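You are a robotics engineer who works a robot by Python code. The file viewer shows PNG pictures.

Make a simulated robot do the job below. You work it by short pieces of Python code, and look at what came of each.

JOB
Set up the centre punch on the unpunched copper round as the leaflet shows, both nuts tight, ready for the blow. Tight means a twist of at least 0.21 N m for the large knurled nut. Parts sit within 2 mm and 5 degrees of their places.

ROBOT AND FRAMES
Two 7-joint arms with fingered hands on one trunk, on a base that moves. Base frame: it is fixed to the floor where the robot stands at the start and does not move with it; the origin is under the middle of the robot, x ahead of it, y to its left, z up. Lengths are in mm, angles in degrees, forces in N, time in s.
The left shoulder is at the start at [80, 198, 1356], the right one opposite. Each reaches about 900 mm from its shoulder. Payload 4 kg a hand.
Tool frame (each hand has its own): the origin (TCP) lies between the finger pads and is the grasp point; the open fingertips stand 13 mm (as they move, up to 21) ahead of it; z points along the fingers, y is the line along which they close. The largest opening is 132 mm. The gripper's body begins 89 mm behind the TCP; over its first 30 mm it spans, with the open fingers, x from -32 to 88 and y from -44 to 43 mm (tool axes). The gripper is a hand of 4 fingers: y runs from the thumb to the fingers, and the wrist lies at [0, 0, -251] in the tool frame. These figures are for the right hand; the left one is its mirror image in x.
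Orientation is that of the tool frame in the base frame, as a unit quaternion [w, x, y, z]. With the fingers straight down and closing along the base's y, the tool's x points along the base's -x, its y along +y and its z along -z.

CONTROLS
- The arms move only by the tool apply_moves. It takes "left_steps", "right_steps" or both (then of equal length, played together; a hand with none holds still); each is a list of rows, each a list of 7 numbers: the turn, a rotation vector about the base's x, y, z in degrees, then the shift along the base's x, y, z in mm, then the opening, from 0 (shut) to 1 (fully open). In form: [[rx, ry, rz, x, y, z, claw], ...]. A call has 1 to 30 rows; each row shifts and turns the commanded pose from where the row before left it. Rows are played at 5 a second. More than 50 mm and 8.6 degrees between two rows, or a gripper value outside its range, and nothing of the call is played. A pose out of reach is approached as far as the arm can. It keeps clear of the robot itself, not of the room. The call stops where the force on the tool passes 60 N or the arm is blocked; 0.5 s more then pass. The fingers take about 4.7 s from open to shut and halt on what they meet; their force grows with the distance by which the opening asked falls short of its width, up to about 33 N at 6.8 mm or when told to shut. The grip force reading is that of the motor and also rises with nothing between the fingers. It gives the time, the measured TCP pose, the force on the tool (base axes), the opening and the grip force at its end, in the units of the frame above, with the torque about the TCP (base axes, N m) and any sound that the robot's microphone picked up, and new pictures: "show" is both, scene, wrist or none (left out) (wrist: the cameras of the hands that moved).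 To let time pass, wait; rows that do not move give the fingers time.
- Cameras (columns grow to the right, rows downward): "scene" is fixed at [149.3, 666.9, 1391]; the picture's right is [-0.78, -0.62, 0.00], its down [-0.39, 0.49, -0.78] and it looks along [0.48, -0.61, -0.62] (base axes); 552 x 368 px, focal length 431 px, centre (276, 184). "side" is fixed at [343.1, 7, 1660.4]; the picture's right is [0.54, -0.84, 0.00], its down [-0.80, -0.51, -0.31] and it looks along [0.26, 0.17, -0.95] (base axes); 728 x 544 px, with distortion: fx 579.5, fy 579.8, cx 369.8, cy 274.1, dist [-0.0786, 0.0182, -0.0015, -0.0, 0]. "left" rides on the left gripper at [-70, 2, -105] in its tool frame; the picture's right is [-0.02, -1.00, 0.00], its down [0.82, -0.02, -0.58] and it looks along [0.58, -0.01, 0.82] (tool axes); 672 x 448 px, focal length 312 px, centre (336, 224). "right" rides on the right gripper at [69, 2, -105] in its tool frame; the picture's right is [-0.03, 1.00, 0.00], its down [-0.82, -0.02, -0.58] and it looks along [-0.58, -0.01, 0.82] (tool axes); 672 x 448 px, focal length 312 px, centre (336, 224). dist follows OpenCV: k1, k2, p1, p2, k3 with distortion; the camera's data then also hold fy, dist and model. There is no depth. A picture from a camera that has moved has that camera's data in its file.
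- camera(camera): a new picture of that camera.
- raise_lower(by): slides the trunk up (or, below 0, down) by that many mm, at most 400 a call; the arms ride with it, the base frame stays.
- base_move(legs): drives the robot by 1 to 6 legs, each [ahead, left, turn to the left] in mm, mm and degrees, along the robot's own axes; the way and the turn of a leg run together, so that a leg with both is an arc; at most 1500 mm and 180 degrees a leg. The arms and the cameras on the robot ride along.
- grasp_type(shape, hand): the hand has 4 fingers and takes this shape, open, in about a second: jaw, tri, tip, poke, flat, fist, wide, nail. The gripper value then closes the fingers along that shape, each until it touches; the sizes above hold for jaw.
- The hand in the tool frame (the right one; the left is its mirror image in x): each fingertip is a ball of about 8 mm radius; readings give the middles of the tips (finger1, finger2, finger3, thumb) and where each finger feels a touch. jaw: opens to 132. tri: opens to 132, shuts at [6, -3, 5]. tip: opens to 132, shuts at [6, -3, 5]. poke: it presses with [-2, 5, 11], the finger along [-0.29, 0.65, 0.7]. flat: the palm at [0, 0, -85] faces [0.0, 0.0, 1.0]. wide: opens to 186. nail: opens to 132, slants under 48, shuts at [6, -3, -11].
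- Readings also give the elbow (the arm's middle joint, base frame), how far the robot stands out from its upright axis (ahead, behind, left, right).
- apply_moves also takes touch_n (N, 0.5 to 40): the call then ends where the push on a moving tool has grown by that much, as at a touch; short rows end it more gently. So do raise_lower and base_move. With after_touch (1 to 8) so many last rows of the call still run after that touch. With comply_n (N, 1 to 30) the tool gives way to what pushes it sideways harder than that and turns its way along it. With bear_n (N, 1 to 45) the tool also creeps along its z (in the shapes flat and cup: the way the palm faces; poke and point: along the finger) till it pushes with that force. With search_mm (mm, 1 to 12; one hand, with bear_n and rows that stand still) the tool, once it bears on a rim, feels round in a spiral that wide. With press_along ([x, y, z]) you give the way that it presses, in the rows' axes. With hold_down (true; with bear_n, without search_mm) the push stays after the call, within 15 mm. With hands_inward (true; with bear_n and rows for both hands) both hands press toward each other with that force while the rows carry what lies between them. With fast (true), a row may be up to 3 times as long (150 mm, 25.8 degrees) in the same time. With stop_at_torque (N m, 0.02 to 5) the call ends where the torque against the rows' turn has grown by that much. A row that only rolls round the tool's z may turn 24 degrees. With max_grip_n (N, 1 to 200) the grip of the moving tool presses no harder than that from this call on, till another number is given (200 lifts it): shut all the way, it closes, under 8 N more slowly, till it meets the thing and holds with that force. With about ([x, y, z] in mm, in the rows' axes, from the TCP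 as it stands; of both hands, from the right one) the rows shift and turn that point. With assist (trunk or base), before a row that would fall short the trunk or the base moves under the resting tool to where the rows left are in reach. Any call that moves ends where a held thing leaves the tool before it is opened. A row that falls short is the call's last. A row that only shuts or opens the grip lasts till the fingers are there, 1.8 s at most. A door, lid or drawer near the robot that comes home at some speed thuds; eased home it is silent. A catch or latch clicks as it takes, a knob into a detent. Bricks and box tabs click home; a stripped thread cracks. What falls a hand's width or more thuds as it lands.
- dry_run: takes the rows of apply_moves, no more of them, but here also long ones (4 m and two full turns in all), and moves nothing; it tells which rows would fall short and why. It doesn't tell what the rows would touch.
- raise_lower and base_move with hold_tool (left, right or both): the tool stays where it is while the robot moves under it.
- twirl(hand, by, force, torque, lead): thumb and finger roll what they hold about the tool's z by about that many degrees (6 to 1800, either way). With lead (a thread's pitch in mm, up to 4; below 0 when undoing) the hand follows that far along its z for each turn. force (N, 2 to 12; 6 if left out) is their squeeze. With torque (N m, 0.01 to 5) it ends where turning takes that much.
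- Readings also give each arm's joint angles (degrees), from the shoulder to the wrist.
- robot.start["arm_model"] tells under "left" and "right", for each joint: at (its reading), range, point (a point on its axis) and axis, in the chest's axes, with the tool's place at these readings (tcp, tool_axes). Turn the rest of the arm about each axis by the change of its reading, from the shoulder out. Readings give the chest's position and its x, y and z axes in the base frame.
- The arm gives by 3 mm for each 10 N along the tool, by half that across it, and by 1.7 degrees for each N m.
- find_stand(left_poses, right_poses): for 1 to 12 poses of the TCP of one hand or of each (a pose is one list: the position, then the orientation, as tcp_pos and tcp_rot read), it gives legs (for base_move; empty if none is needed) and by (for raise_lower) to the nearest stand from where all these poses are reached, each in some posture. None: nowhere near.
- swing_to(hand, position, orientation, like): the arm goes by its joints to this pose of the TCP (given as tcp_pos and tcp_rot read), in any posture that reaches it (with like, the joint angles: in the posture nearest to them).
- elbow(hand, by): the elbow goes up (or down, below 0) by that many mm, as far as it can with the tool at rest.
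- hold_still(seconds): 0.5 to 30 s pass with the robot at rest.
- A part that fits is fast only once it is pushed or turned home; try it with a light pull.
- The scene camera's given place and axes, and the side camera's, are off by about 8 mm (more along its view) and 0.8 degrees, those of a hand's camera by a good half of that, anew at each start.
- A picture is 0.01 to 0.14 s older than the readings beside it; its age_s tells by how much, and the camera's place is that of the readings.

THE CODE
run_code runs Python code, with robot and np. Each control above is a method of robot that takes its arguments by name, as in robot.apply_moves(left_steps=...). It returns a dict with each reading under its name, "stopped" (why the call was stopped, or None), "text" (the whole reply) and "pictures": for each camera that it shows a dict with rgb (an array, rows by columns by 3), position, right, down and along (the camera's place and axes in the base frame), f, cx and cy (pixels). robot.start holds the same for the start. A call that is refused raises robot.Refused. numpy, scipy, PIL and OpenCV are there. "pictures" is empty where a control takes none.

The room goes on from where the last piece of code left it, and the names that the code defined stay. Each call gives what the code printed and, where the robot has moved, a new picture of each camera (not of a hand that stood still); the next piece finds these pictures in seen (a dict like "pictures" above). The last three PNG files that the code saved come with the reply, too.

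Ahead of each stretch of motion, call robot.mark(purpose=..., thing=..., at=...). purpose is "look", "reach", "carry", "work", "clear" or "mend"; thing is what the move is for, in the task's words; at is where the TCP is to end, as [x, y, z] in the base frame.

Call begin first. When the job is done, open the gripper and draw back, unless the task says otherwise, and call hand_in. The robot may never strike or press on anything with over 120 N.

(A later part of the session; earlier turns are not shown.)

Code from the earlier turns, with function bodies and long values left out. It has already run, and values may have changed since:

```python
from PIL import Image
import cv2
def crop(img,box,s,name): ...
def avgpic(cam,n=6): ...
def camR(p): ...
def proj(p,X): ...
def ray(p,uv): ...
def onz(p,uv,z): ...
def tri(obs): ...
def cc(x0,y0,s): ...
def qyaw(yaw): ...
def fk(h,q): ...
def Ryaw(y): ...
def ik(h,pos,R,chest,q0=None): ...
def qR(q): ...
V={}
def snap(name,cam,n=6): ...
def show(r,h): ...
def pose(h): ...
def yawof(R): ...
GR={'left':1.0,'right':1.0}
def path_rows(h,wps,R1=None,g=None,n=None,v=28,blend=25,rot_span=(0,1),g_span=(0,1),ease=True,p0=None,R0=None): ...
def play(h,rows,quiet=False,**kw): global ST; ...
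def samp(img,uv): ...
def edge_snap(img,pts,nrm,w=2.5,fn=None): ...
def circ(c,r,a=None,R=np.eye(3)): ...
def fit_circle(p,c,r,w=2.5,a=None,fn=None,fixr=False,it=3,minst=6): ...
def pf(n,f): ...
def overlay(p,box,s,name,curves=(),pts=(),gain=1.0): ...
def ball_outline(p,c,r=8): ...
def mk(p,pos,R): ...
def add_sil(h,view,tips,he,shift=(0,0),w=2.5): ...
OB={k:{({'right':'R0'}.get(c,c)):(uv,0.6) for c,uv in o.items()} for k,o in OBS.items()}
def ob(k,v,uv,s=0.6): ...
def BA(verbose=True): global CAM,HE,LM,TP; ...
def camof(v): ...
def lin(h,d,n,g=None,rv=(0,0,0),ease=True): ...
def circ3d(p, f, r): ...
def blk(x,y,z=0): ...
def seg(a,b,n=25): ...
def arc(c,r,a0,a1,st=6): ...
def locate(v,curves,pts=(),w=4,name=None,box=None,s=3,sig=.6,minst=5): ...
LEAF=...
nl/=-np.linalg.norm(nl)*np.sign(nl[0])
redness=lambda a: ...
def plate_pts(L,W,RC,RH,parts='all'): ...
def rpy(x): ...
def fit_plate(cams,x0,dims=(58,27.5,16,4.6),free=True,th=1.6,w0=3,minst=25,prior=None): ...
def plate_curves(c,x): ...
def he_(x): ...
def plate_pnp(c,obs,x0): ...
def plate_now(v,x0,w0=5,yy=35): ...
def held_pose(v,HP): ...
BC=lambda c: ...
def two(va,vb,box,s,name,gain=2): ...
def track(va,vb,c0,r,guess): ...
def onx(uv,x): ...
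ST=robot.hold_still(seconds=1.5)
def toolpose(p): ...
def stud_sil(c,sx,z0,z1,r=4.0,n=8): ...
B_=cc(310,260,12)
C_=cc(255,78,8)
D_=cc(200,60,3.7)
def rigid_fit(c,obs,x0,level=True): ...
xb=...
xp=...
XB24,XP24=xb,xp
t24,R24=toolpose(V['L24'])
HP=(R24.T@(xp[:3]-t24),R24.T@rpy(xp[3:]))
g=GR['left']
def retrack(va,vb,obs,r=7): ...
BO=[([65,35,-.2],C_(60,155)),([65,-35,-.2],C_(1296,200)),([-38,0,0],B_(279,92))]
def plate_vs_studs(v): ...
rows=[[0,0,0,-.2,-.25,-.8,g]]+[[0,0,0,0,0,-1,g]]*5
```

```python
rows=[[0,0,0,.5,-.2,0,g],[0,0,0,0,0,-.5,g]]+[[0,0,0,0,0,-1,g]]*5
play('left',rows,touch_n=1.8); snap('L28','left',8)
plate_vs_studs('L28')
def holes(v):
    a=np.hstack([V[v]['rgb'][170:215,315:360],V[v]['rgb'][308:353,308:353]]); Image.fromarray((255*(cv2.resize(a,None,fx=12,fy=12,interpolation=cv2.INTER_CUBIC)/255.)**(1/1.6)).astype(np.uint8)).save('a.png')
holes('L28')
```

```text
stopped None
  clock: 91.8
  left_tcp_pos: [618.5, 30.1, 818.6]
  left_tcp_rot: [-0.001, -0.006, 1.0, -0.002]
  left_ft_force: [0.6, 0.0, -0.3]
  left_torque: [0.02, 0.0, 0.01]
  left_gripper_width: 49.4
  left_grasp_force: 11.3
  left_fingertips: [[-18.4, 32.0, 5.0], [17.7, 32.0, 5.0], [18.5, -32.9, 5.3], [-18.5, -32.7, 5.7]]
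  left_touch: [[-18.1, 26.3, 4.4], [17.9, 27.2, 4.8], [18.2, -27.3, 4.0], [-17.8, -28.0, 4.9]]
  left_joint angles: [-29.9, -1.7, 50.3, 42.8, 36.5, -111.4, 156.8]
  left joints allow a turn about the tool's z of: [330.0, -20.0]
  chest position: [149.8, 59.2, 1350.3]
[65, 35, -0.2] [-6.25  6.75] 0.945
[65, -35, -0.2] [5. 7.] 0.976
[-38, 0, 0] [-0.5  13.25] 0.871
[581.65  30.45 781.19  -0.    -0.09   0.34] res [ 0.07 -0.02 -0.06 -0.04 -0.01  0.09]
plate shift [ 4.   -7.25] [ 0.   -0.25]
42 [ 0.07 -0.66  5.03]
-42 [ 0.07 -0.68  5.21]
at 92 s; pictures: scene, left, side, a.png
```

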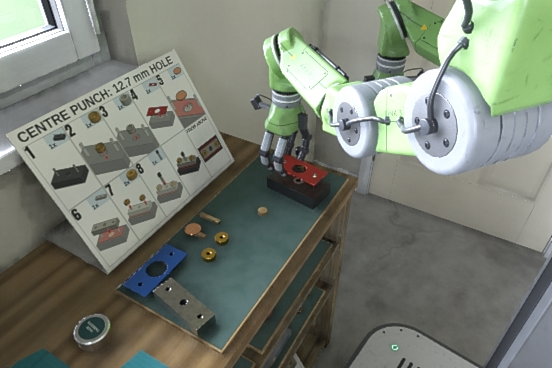

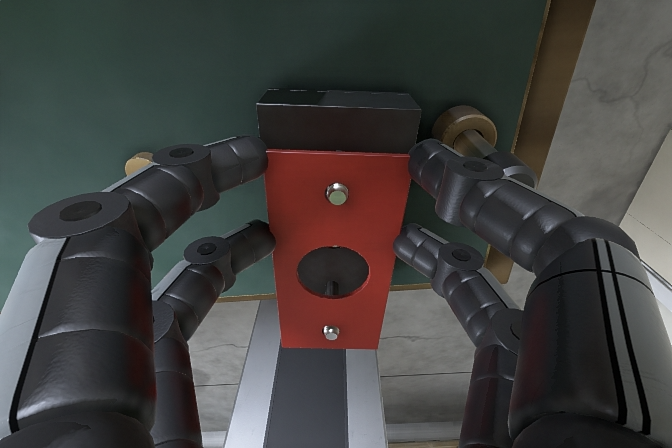

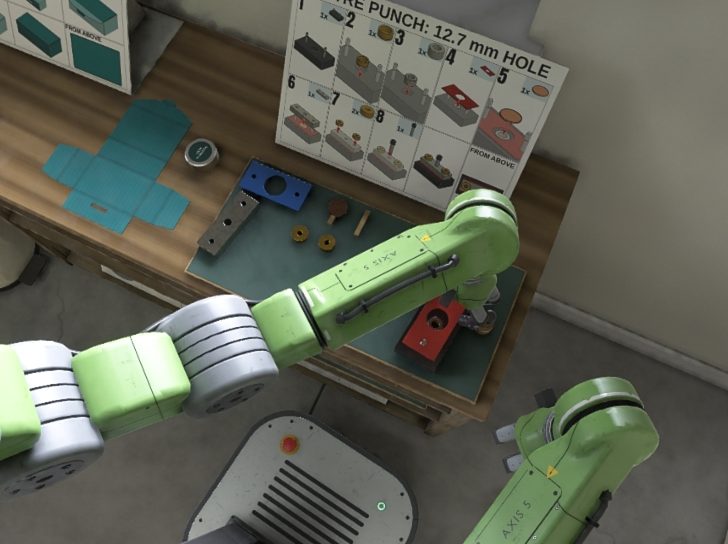

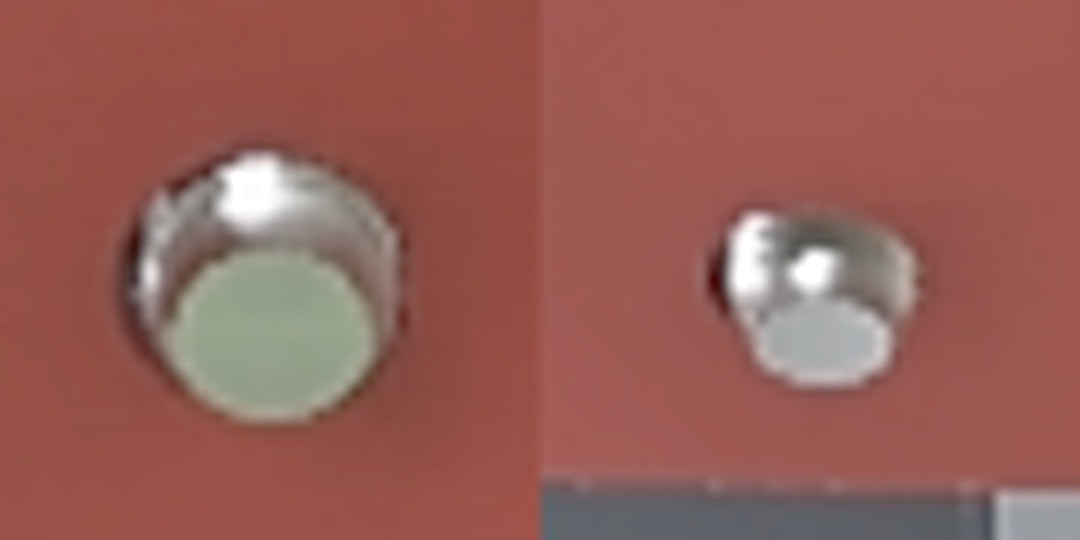

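```python
rows=[[0,0,0,.05,-.2,-1.5,g]]+[[0,0,0,0,0,-2,g]]*5
play('left',rows,touch_n=2.5); snap('L29','left',8)
holes('L29'); snap('R19','right',8);overlay(V['R19'],(280,290,480,448),6,'b.png',gain=1.6)
```

```text
stopped stopped in row 6 (left hand): the force on the tool changed by as much as was asked; the commanded pose now lies on the row's line, as far along as the tool got
  clock: 93.5
  left_tcp_pos: [618.1, 30.9, 810.0]
  left_tcp_rot: [-0.001, -0.006, 1.0, -0.002]
  left_ft_force: [1.8, 0.3, -0.8]
  left_torque: [-0.03, 0.0, 0.01]
  left_gripper_width: 49.4
  left_grasp_force: 12.1
  left_fingertips: [[-18.4, 32.0, 5.0], [17.7, 32.0, 5.0], [18.5, -32.9, 5.3], [-18.5, -32.7, 5.7]]
  left_touch: [[-18.3, 26.0, 5.6], [17.5, 27.4, 4.7], [17.7, -27.4, 5.1], [-18.4, -28.0, 4.5]]
  left_joint angles: [-29.9, -1.4, 49.3, 42.4, 35.8, -109.9, 156.1]
  left joints allow a turn about the tool's z of: [330.0, -20.0]
  chest position: [150.1, 59.1, 1350.3]
  stopped in row 6 (left hand): the force on the tool changed by as much as was asked; the commanded pose now lies on the row's line, as far along as the tool got
at 94 s; pictures: scene, left, side, a.png, b.png
```

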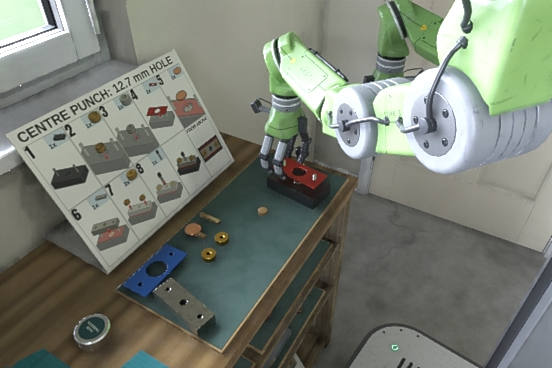

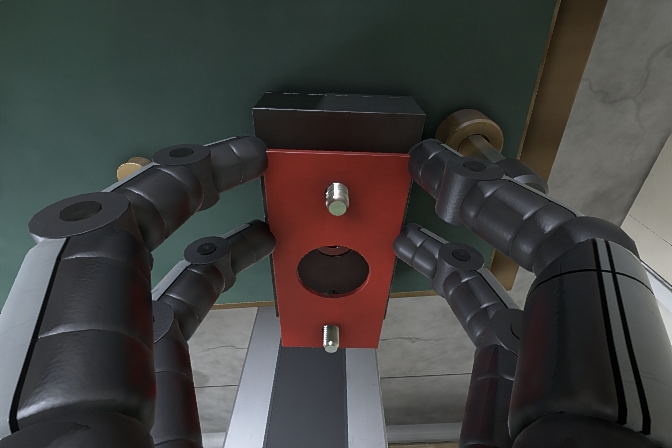

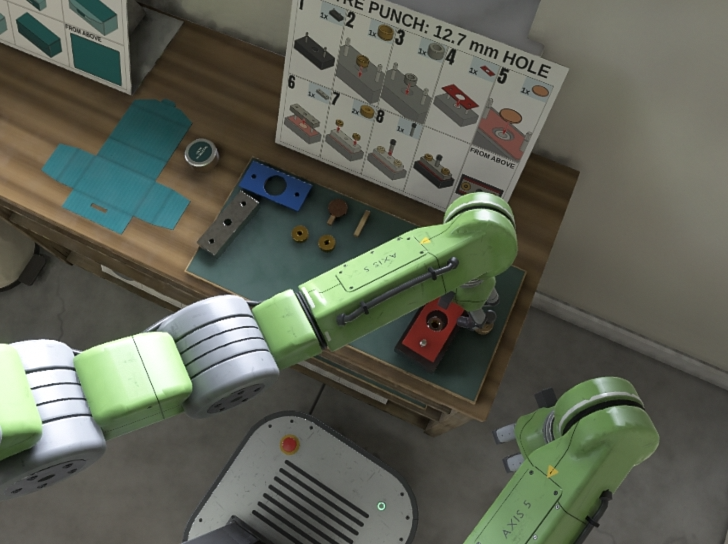

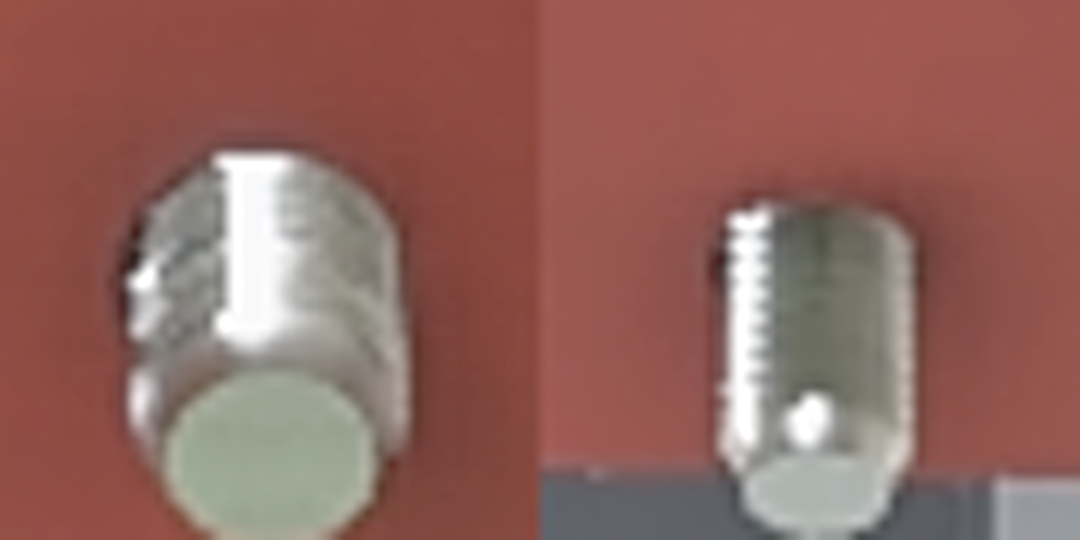

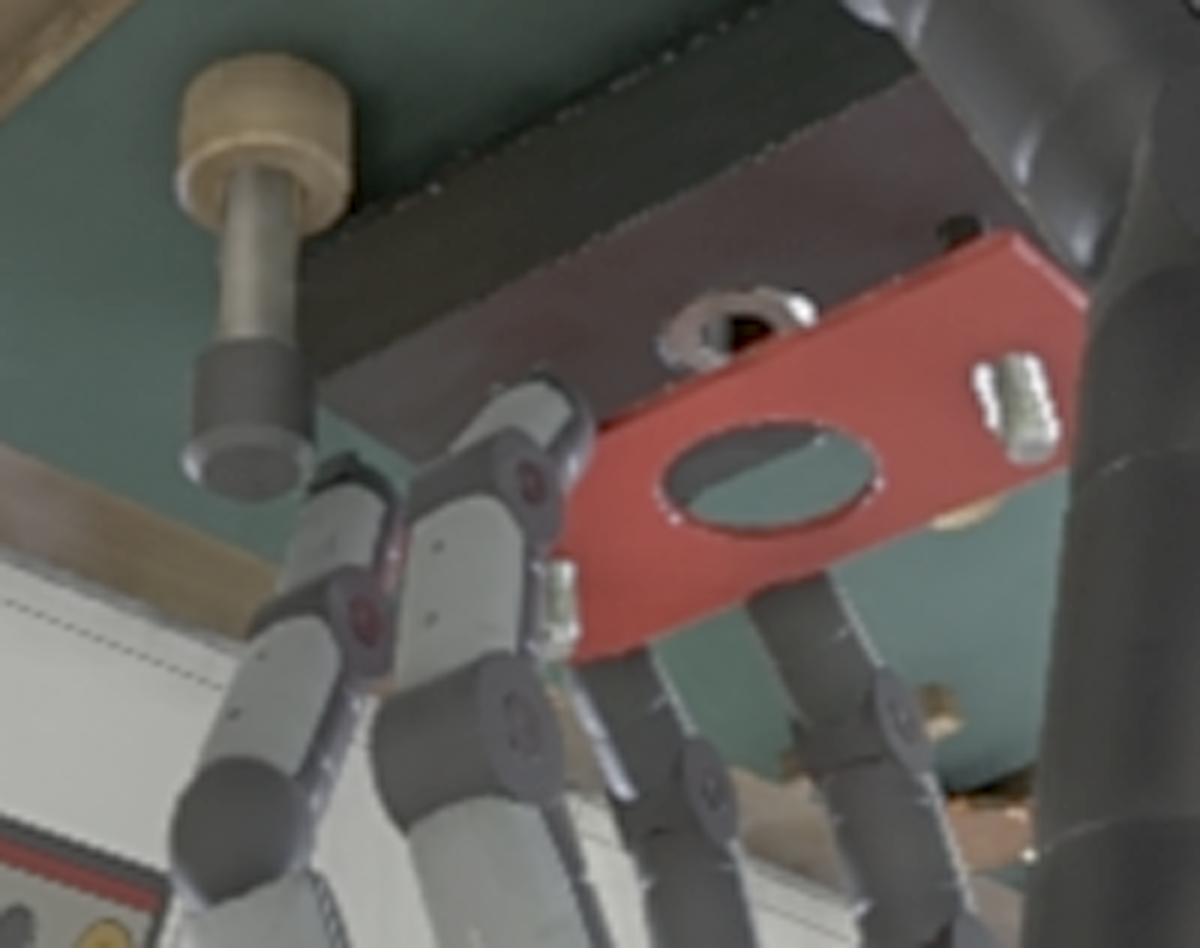

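```python
rows=[[0,0,0,.5,0,-1,g]]+[[0,0,0,0.03,0,-2,g]]*3
play('left',rows,touch_n=4)
robot.mark(purpose='clear',thing='red plate',at=[619,31,803])
play('left',[[0,0,0,0,0,0,57/132]]); snap('L30','left',8)
snap('R19','right',8);overlay(V['R19'],(280,290,480,448),6,'b.png',gain=1.6)
```

```text
stopped None
  clock: 94.8
  left_tcp_pos: [619.9, 31.4, 803.0]
  left_tcp_rot: [-0.002, -0.006, 1.0, -0.002]
  left_ft_force: [0.2, -0.6, -0.2]
  left_torque: [0.01, 0.01, -0.04]
  left_gripper_width: 49.4
  left_grasp_force: 11.5
  left_fingertips: [[-18.4, 32.0, 5.0], [17.7, 32.0, 5.0], [18.5, -32.9, 5.3], [-18.5, -32.7, 5.7]]
  left_touch: [[-18.6, 26.1, 5.1], [18.3, 26.9, 4.9], [18.0, -27.0, 5.0], [-16.8, -28.5, 4.7]]
  left_joint angles: [-29.9, -0.4, 47.8, 41.7, 35.0, -108.3, 155.3]
  left joints allow a turn about the tool's z of: [330.0, -20.0]
  chest position: [149.9, 59.2, 1350.3]
stopped None
  clock: 96.1
  left_tcp_pos: [619.4, 31.0, 803.4]
  left_tcp_rot: [-0.001, -0.006, 1.0, -0.002]
  left_ft_force: [0.5, 0.1, 0.1]
  left_mean force: [-0.2, -0.03, 0.13]
  left_torque: [0.01, 0.01, 0.02]
  left_gripper_width: 56.3
  left_grasp_force: 0.1
  left_fingertips: [[-17.7, 36.2, 4.1], [18.4, 36.0, 4.9], [18.1, -36.4, 5.1], [-17.8, -36.5, 4.5]]
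  left_joint angles: [-29.9, -0.5, 47.9, 41.8, 35.0, -108.3, 155.3]
  left joints allow a turn about the tool's z of: [330.0, -20.0]
  chest position: [149.9, 59.2, 1350.3]
at 96 s; pictures: scene, left, side, b.png
```

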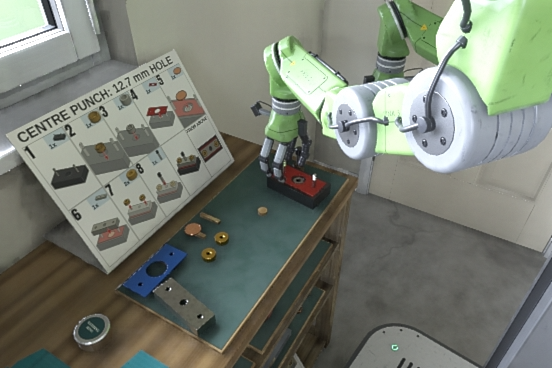

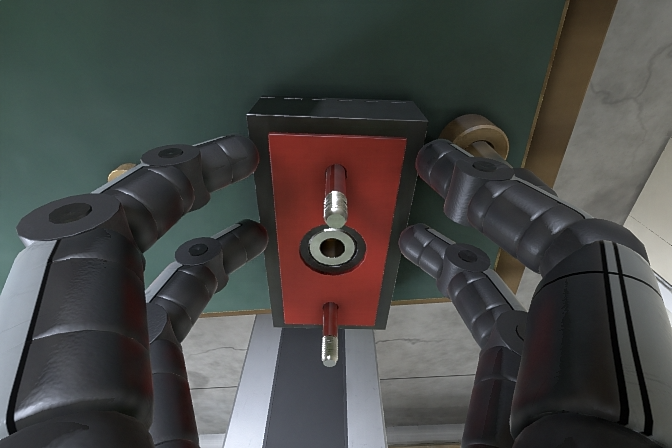

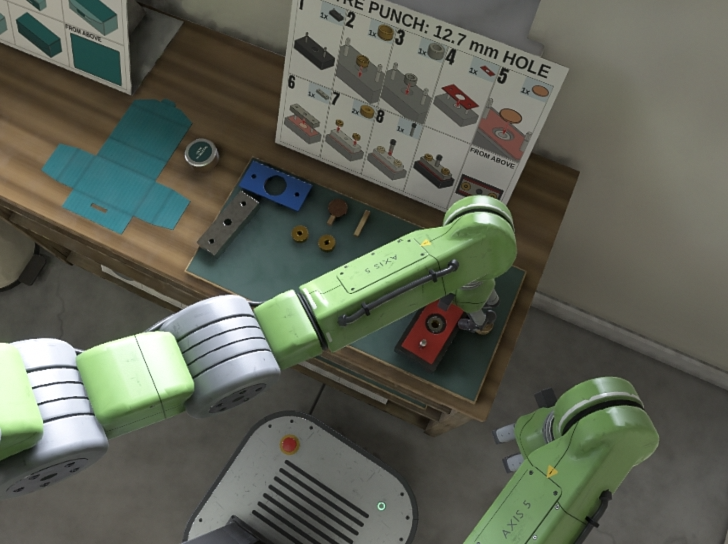

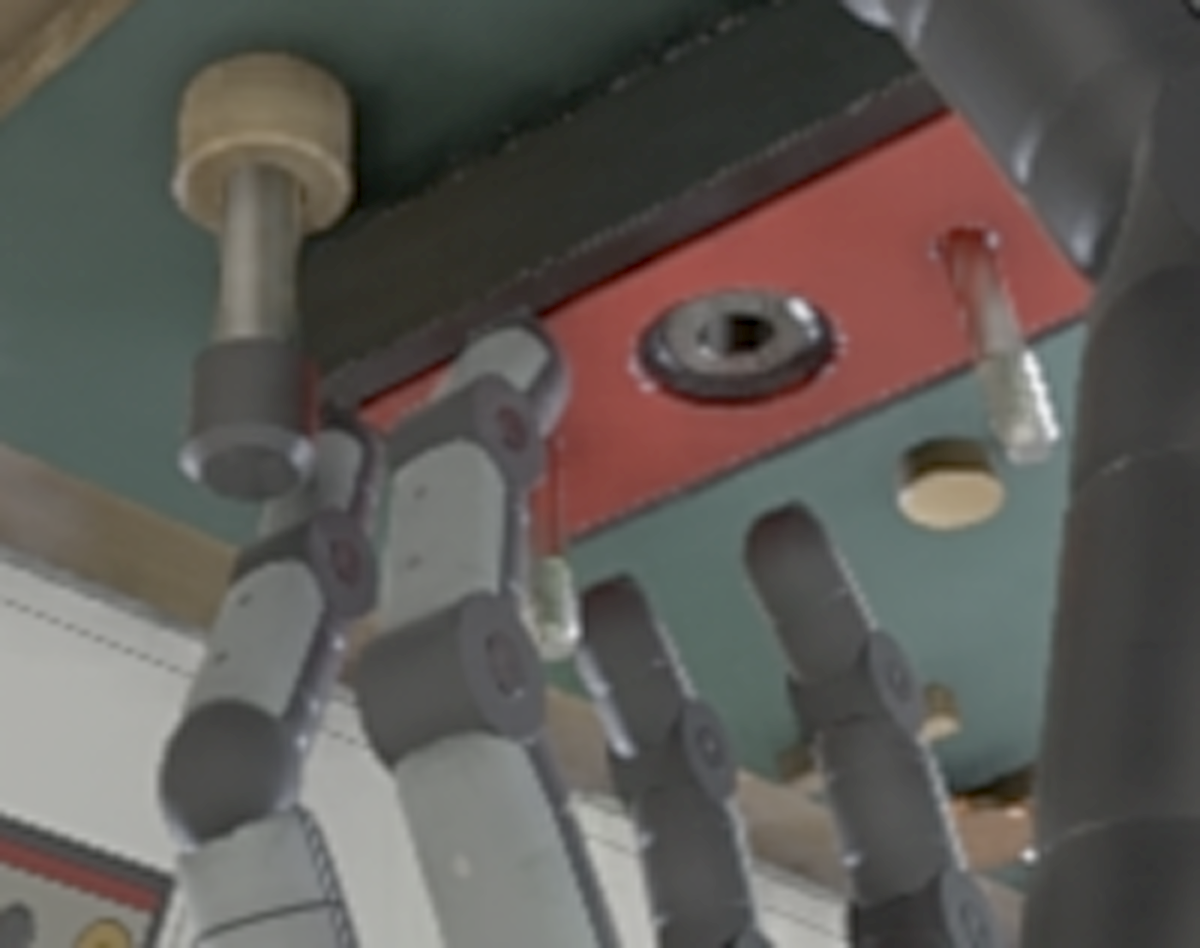

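```python
Rg=Ryaw(7); tgt=np.array([674.6,275.0,781])-Rg@[18,0,0]
p0,R0=toolpose(V['L30'])
print([round(float(nl@(tgt-[0,0,17]+Rg@k-LEAF[0]))) for k in ([-88,0,-89],[-18,28,5])])
rows=path_rows('left',[p0+[0,0,48],[tgt[0],tgt[1],845],tgt],Rg,g=44/132,n=17,g_span=(.3,.75),rot_span=(.3,.85),p0=p0,R0=R0,blend=22)
print(robot.dry_run(left_steps=rows)['text'])
robot.mark(purpose='reach',thing='copper round',at=[float(tgt[0]),float(tgt[1]),764])
play('left',rows); snap('L31','left',8)
c=camof('L31'); t,R=toolpose(V['L31'])
overlay(c,(260,150,410,280),8,'a.png',gain=1.5)
```

```text
[28, 42]
every row is in reach
left fingertips at the last pose, as now bent (base frame): [[707.0, 314.0, 778.0], [671.0, 309.0, 778.0], [680.0, 238.0, 778.0], [716.0, 241.0, 778.0]]
stopped None
  clock: 100.2
  left_tcp_pos: [690.9, 275.8, 781.9]
  left_tcp_rot: [-0.001, -0.061, 0.998, 0.001]
  left_ft_force: [0.0, 0.6, 0.3]
  left_torque: [0.02, -0.03, 0.03]
  left_gripper_width: 42.7
  left_grasp_force: 0.1
  left_fingertips: [[-17.0, 29.8, 6.5], [17.1, 30.1, 5.7], [18.1, -30.3, 4.5], [-17.6, -29.9, 6.6]]
  left_joint angles: [2.2, 4.6, 42.5, 38.9, 32.5, -103.9, 127.4]
  left joints allow a turn about the tool's z of: [300.0, -50.0]
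  chest position: [150.3, 60.4, 1347.2]
at 100 s; pictures: scene, left, side, a.png
```

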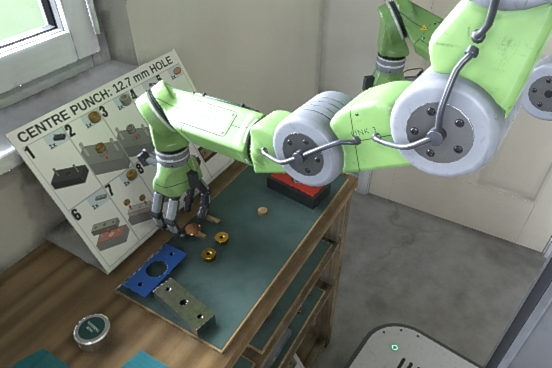

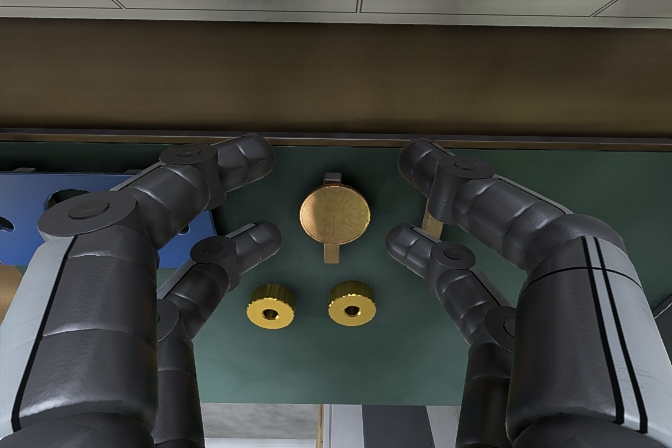

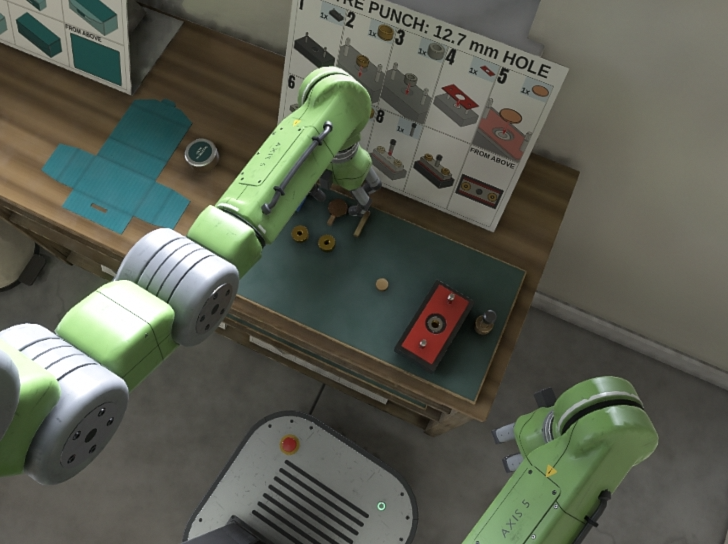

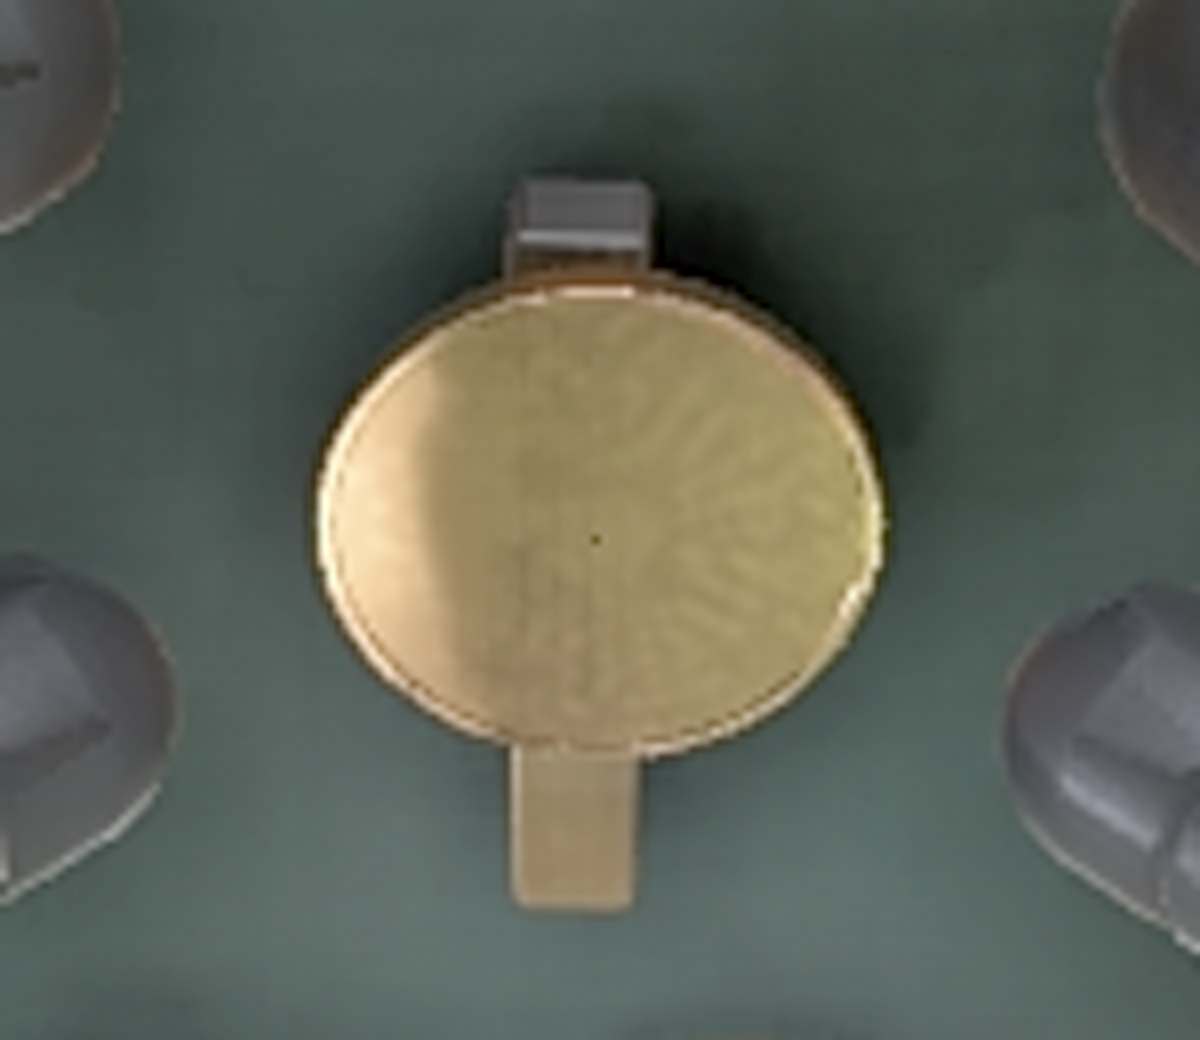

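```python
l31=cc(260,150,8)
print(tri([(c,l31(596,540)),(CAM['scene'],OB['cu']['scene'][0]),(CAM['side'],OB['cu']['side'][0])]))
for z in(758.5,759.5):
    f=fit_circle(c,onz(c,l31(596,540),z),16,w=2,fn=lambda a:-a[...,0]); pf('cu',f); print(R.T@(f['c']-t),R.T@(onz(c,l31(596,540),z)-t))
print('batten end top/bottom',onz(c,l31(585,238),756.5),onz(c,l31(585,178),748.5),onz(c,l31(575,912),756.5))
for v in (128,133,140,146): print(v,R.T@(onz(c,(336,v),748.6)-t))
overlay(c,(290,115,390,165),10,'a.png',gain=1.8)
overlay(V['L2'],(360,350,450,410),10,'b.png',gain=1.5)
overlay(V['L30'],(500,230,560,310),10,'c.png',gain=1.5)
```

```text
(array([673.68, 274.33, 759.38]), [array([ 1.7, -1.1]), array([ 0.2, -0.1]), array([-0.7, -0.3])])
cu [672.47 274.76 758.5 ] r 16.64 rms 0.10 n 47 [334.92 217.39]
[18.74 -0.49 23.7 ] [18.81 -0.29 23.7 ]
cu [673.14 274.85 759.5 ] r 16.50 rms 0.10 n 47 [334.92 217.39]
[18.08 -0.48 22.7 ] [18.14 -0.28 22.7 ]
batten end top/bottom [690.89 278.33 756.5 ] [690.69 278.42 748.5 ] [641.2  271.77 756.5 ]
128 [-20.53   0.11  33.54]
133 [-18.36   0.05  33.54]
140 [-15.27  -0.03  33.55]
146 [-12.55  -0.11  33.55]
at 100 s; pictures: a.png, b.png, c.png
```

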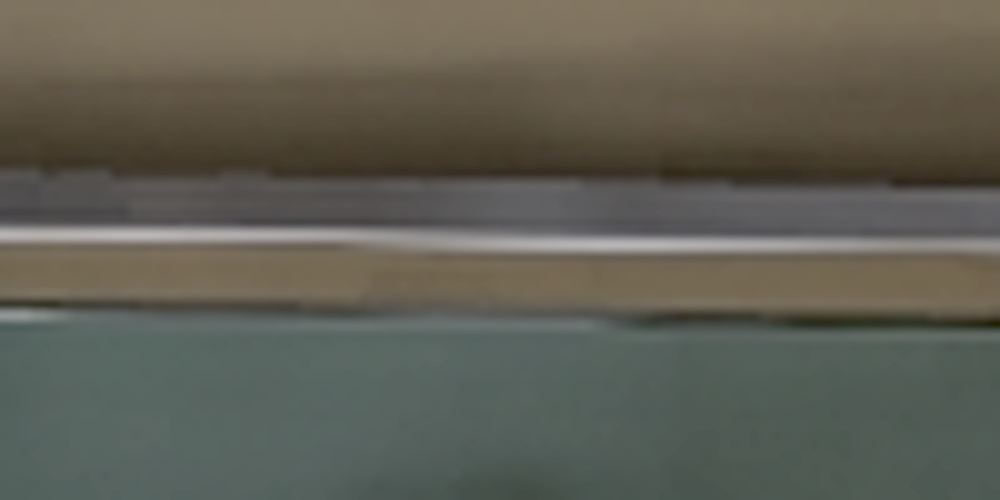

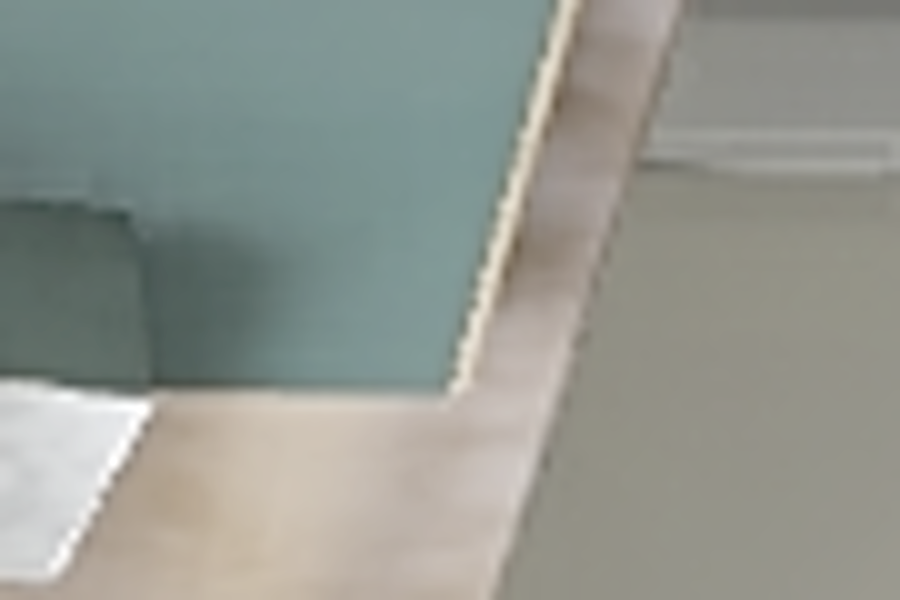

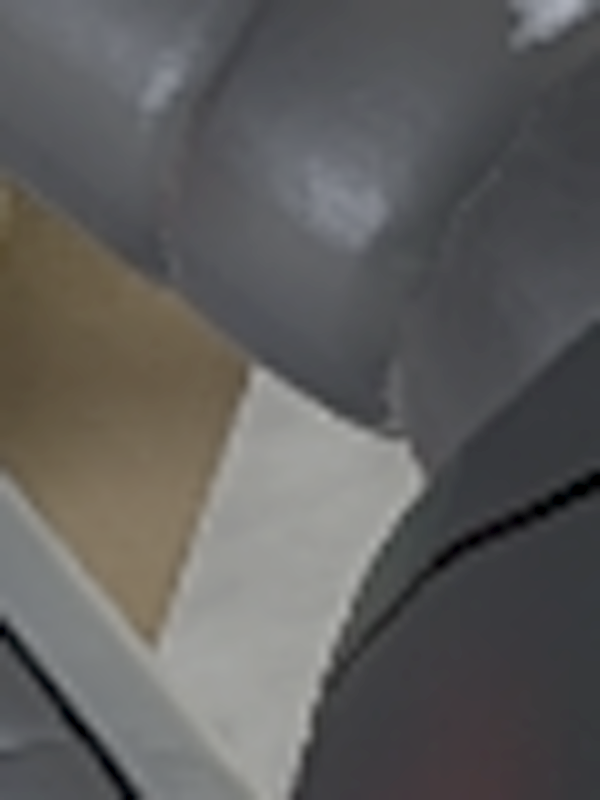

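```python
g=GR['left']
rows=[[0,0,0,0,-.2,-4.5,g],[0,0,0,0,-.2,-5.5,g],[0,0,0,0,0,-4.5,g]]+[[0,0,0,0,0,-1.3,g]]*5
play('left',rows,touch_n=1.8); snap('L32','left',8)
def round_now(v,guess=(18,0,4),w=5,rr=16.45):
    pt=mk(V[v],HE['left'][0]*[1,1,1],HE['left'][1]); f=fit_circle(pt,guess,rr,w=w,fn=lambda a:-(a[...,0]-.6*a[...,2])); pf('round',f); print('by size',circ3d(pt,f,rr))
    overlay(pt,(250,170,420,310),7,'a.png',[proj(pt,circ(f['c'],f['r']))],gain=1.5); return f
f=round_now('L32'); print(toolpose(V['L32'])[0])
```

```text
stopped stopped in row 8 (left hand): the force on the tool changed by as much as was asked; the commanded pose now lies on the row's line, as far along as the tool got
  clock: 102.3
  left_tcp_pos: [693.1, 278.1, 764.7]
  left_tcp_rot: [-0.001, -0.061, 0.998, 0.001]
  left_ft_force: [0.4, 0.7, 0.5]
  left_torque: [-0.02, 0.0, 0.01]
  left_gripper_width: 42.8
  left_grasp_force: 0.0
  left_fingertips: [[-17.0, 29.8, 6.5], [17.1, 30.1, 5.7], [18.1, -30.3, 4.5], [-17.6, -29.9, 6.6]]
  left_joint angles: [2.3, 7.0, 39.0, 37.1, 30.7, -100.0, 125.5]
  left joints allow a turn about the tool's z of: [300.0, -50.0]
  chest position: [150.2, 60.4, 1347.2]
  stopped in row 8 (left hand): the force on the tool changed by as much as was asked; the commanded pose now lies on the row's line, as far along as the tool got
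round [19.16 -0.75  4.  ] r 16.26 rms 0.09 n 48 [335.16 244.11]
by size [20.11 -0.77  5.19]
[692.76 279.26 764.77]
at 102 s; pictures: scene, left, side, a.png
```

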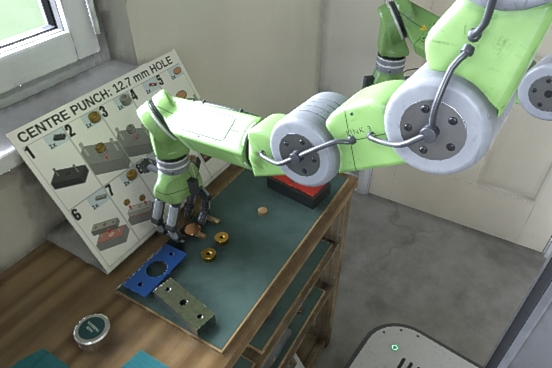

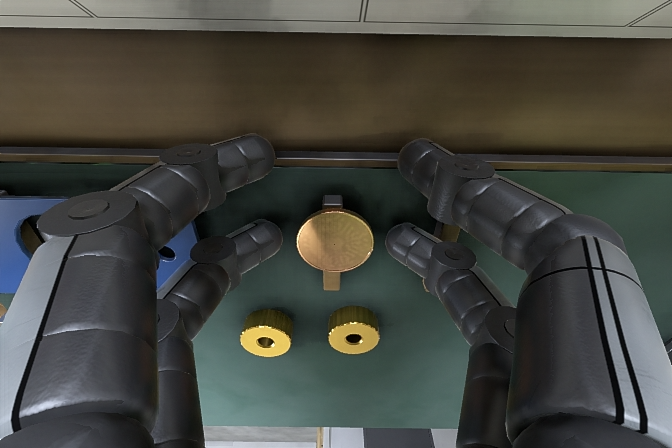

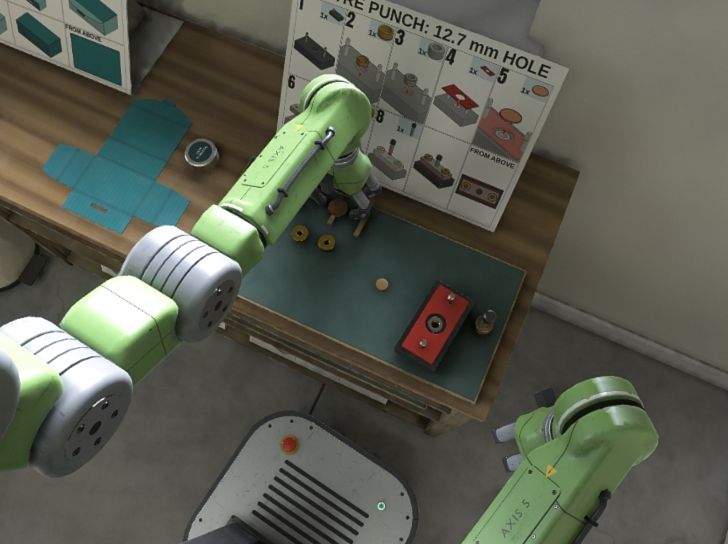

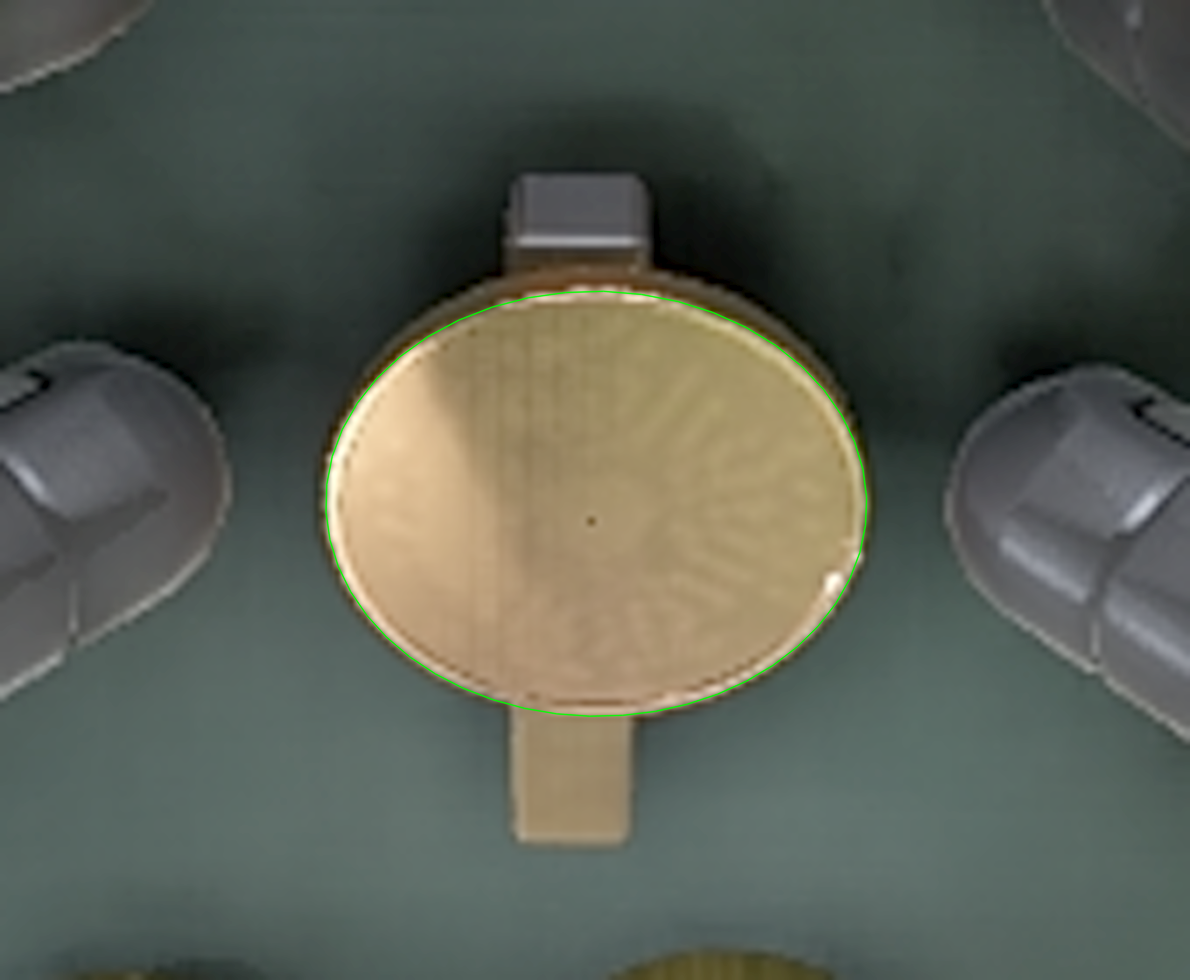

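```python
l32=cc(250,170,7); pt=mk(V['L32'],*HE['left'])
def by_len(a,b,L):
    A=onz(pt,a,0);B=onz(pt,b,0); k=L/np.linalg.norm(A-B); return pt['position'][2]*(1-k)
print('batten top z in tool',by_len(l31(585,238),l31(575,912),50),by_len(l32(578,243),l32(571,843),50))
f31=round_now('L31',(18,0,23)); f=round_now('L32')
for v,z in [('L31',21.5),('L32',3.5)]:
    p_=mk(V[v],*HE['left']); 
    uu={'L31':[(270,314),(352,312)],'L32':[(265,342),(354,339)]}[v]
    fs=[fit_circle(p_,onz(p_,u,z),14,w=3,a=np.arange(-80,80,5),fn=lambda a:-(a[...,0]-.6*a[...,2])) for u in uu]
    for q in fs: pf(v+' nut',q)
    print(np.linalg.norm(fs[0]['c']-fs[1]['c']))
```

```text
batten top z in tool 25.553085032761114 9.669157880766274
round [18.26 -0.49 23.  ] r 16.56 rms 0.09 n 45 [334.94 217.36]
by size [17.74 -0.48 22.22]
round [19.16 -0.75  4.  ] r 16.26 rms 0.09 n 48 [335.16 244.11]
by size [20.11 -0.77  5.19]
L31 nut [87.49 36.03 21.5 ] r 13.63 rms 0.07 n 32 [270.28 314.58]
L31 nut [ 82.87 -12.27  21.5 ] r 13.77 rms 0.07 n 32 [352.27 311.19]
48.52314413506993
L32 nut [88.61 35.52  3.5 ] r 13.52 rms 0.09 n 32 [265.57 342.62]
L32 nut [ 84.17 -12.5    3.5 ] r 13.52 rms 0.08 n 32 [353.83 339.49]
48.22145259221976
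at 102 s; pictures: a.png
```

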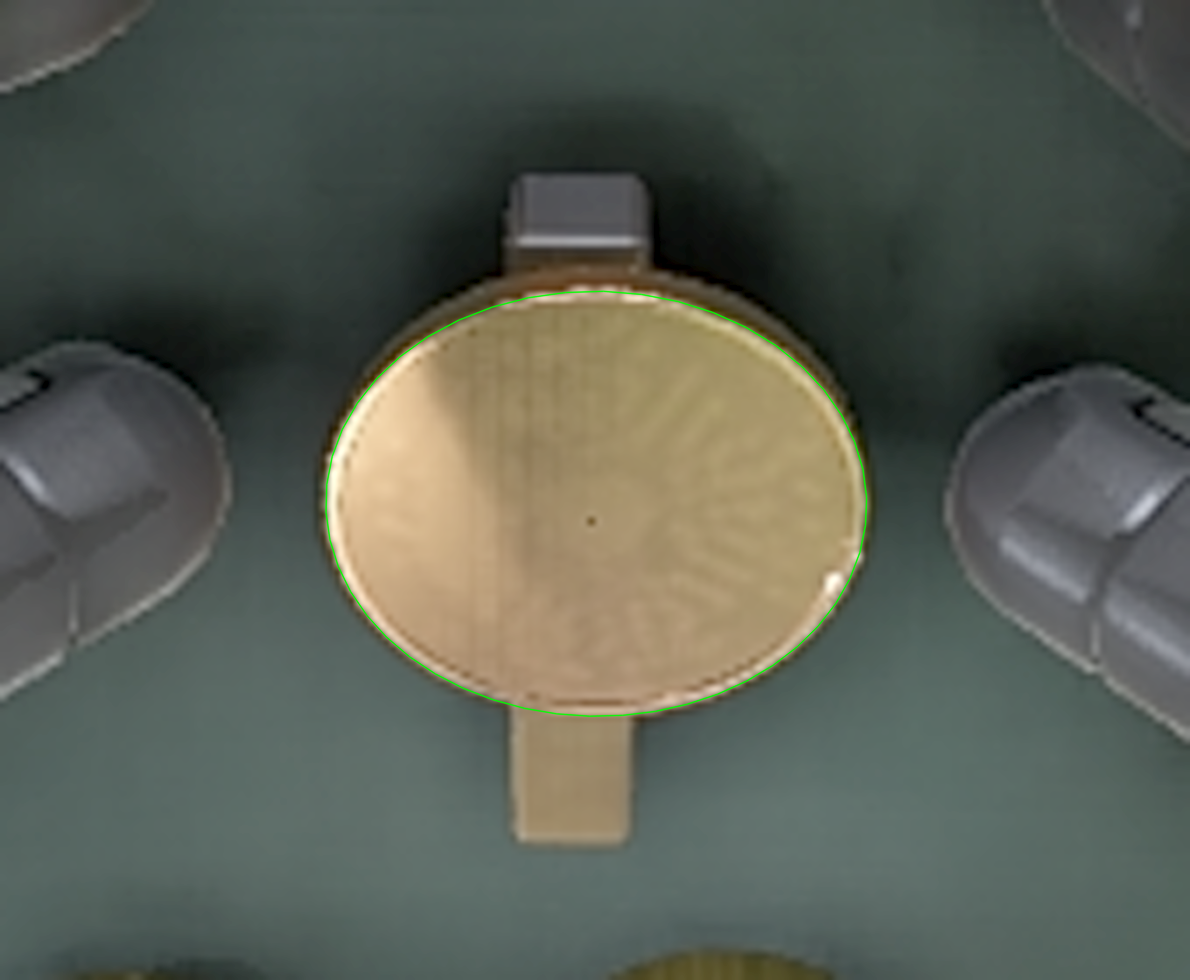

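```python
t,R=toolpose(V['L32']); d=R@[1.7,-.6,1.2]
play('left',[[0,0,0,*map(float,d*[1,1,.3]),g],[0,0,0,0,0,float(d[2]*.7),g],[0,0,0,0,0,0,g],[0,0,0,0,0,0,g]]); snap('L33','left',8)
f=round_now('L33')
```

```text
stopped None
  clock: 103.2
  left_tcp_pos: [692.7, 274.9, 764.3]
  left_tcp_rot: [-0.001, -0.061, 0.998, 0.001]
  left_ft_force: [1.2, -1.0, 2.1]
  left_mean force: [0.59, -0.08, 0.52]
  left_torque: [-0.04, 0.02, -0.01]
  left_gripper_width: 42.8
  left_grasp_force: 0.0
  left_fingertips: [[-17.0, 29.8, 6.5], [17.1, 30.1, 5.7], [18.1, -30.3, 4.5], [-17.6, -29.9, 6.6]]
  left_touch: [-, -, [17.8, -29.6, 14.7], -]
  left_joint angles: [2.2, 6.5, 39.3, 37.4, 30.8, -100.1, 125.7]
  left joints allow a turn about the tool's z of: [300.0, -50.0]
  chest position: [150.2, 60.3, 1347.2]
round [17.51  0.26  4.  ] r 16.28 rms 0.09 n 48 [332.85 240.96]
by size [18.36  0.26  5.09]
at 103 s; pictures: scene, side, a.png
```

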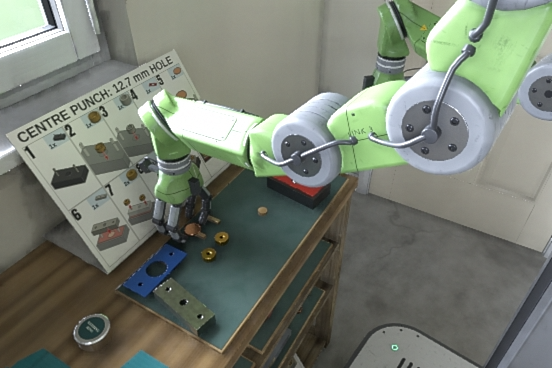

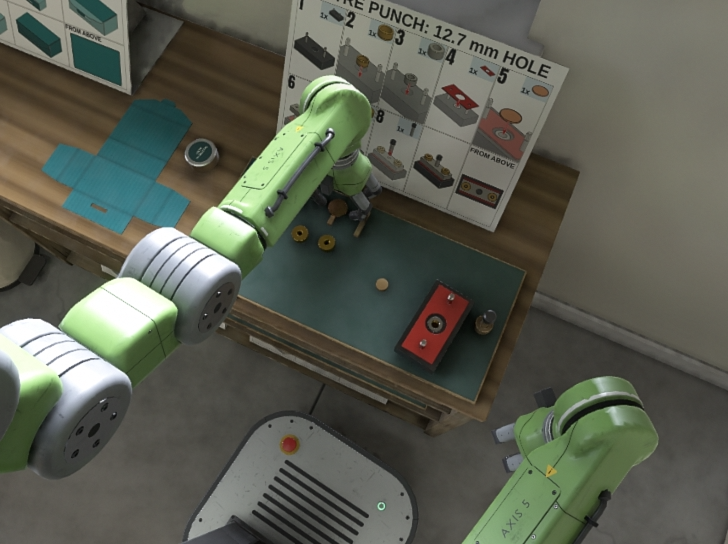

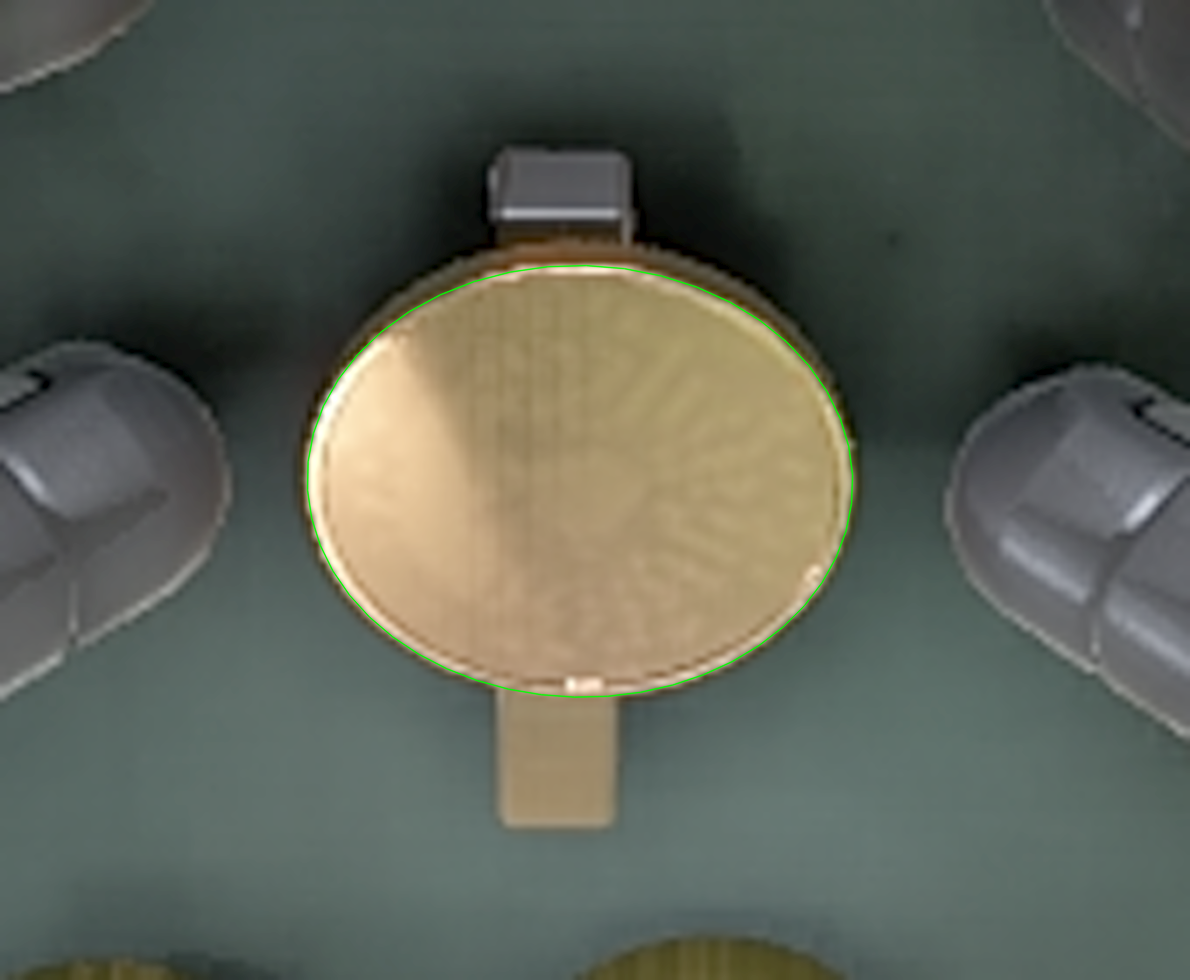

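```python
play('left',[[0,0,0,0,0,-.3 if i==0 else 0,g_/132] for i,g_ in enumerate((41,38,35,32,29,20,20))],max_grip_n=5); snap('L34','left',8)
f=round_now('L34'); import shutil; shutil.copy('a.png','b.png')
tc=ST.get('left_touch'); print(tc)
```

```text
stopped None
  clock: 109.8
  left_tcp_pos: [692.5, 275.1, 763.8]
  left_tcp_rot: [-0.001, -0.061, 0.998, 0.001]
  left_ft_force: [-0.4, -0.6, -0.6]
  left_mean force: [-0.15, -0.05, 0.12]
  left_torque: [0.03, 0.03, 0.0]
  left_gripper_width: 28.0
  left_grasp_force: 5.2
  left_fingertips: [[-18.5, 13.9, 3.2], [17.9, 22.0, 4.5], [18.1, -22.5, 5.2], [-18.0, -16.6, 2.9]]
  left_touch: [-, [17.4, 16.1, 5.6], [18.2, -16.1, 4.3], -]
  left_joint angles: [2.1, 6.6, 39.2, 37.3, 30.6, -99.9, 125.7]
  left joints allow a turn about the tool's z of: [300.0, -50.0]
  chest position: [150.2, 60.4, 1347.2]
round [17.89 -0.13  4.  ] r 16.40 rms 0.16 n 44 [333.76 241.7 ]
by size [18.15 -0.13  4.33]
[None, [17.4, 16.1, 5.6], [18.2, -16.1, 4.3], None]
at 110 s; pictures: scene, left, side, a.png, b.png
```

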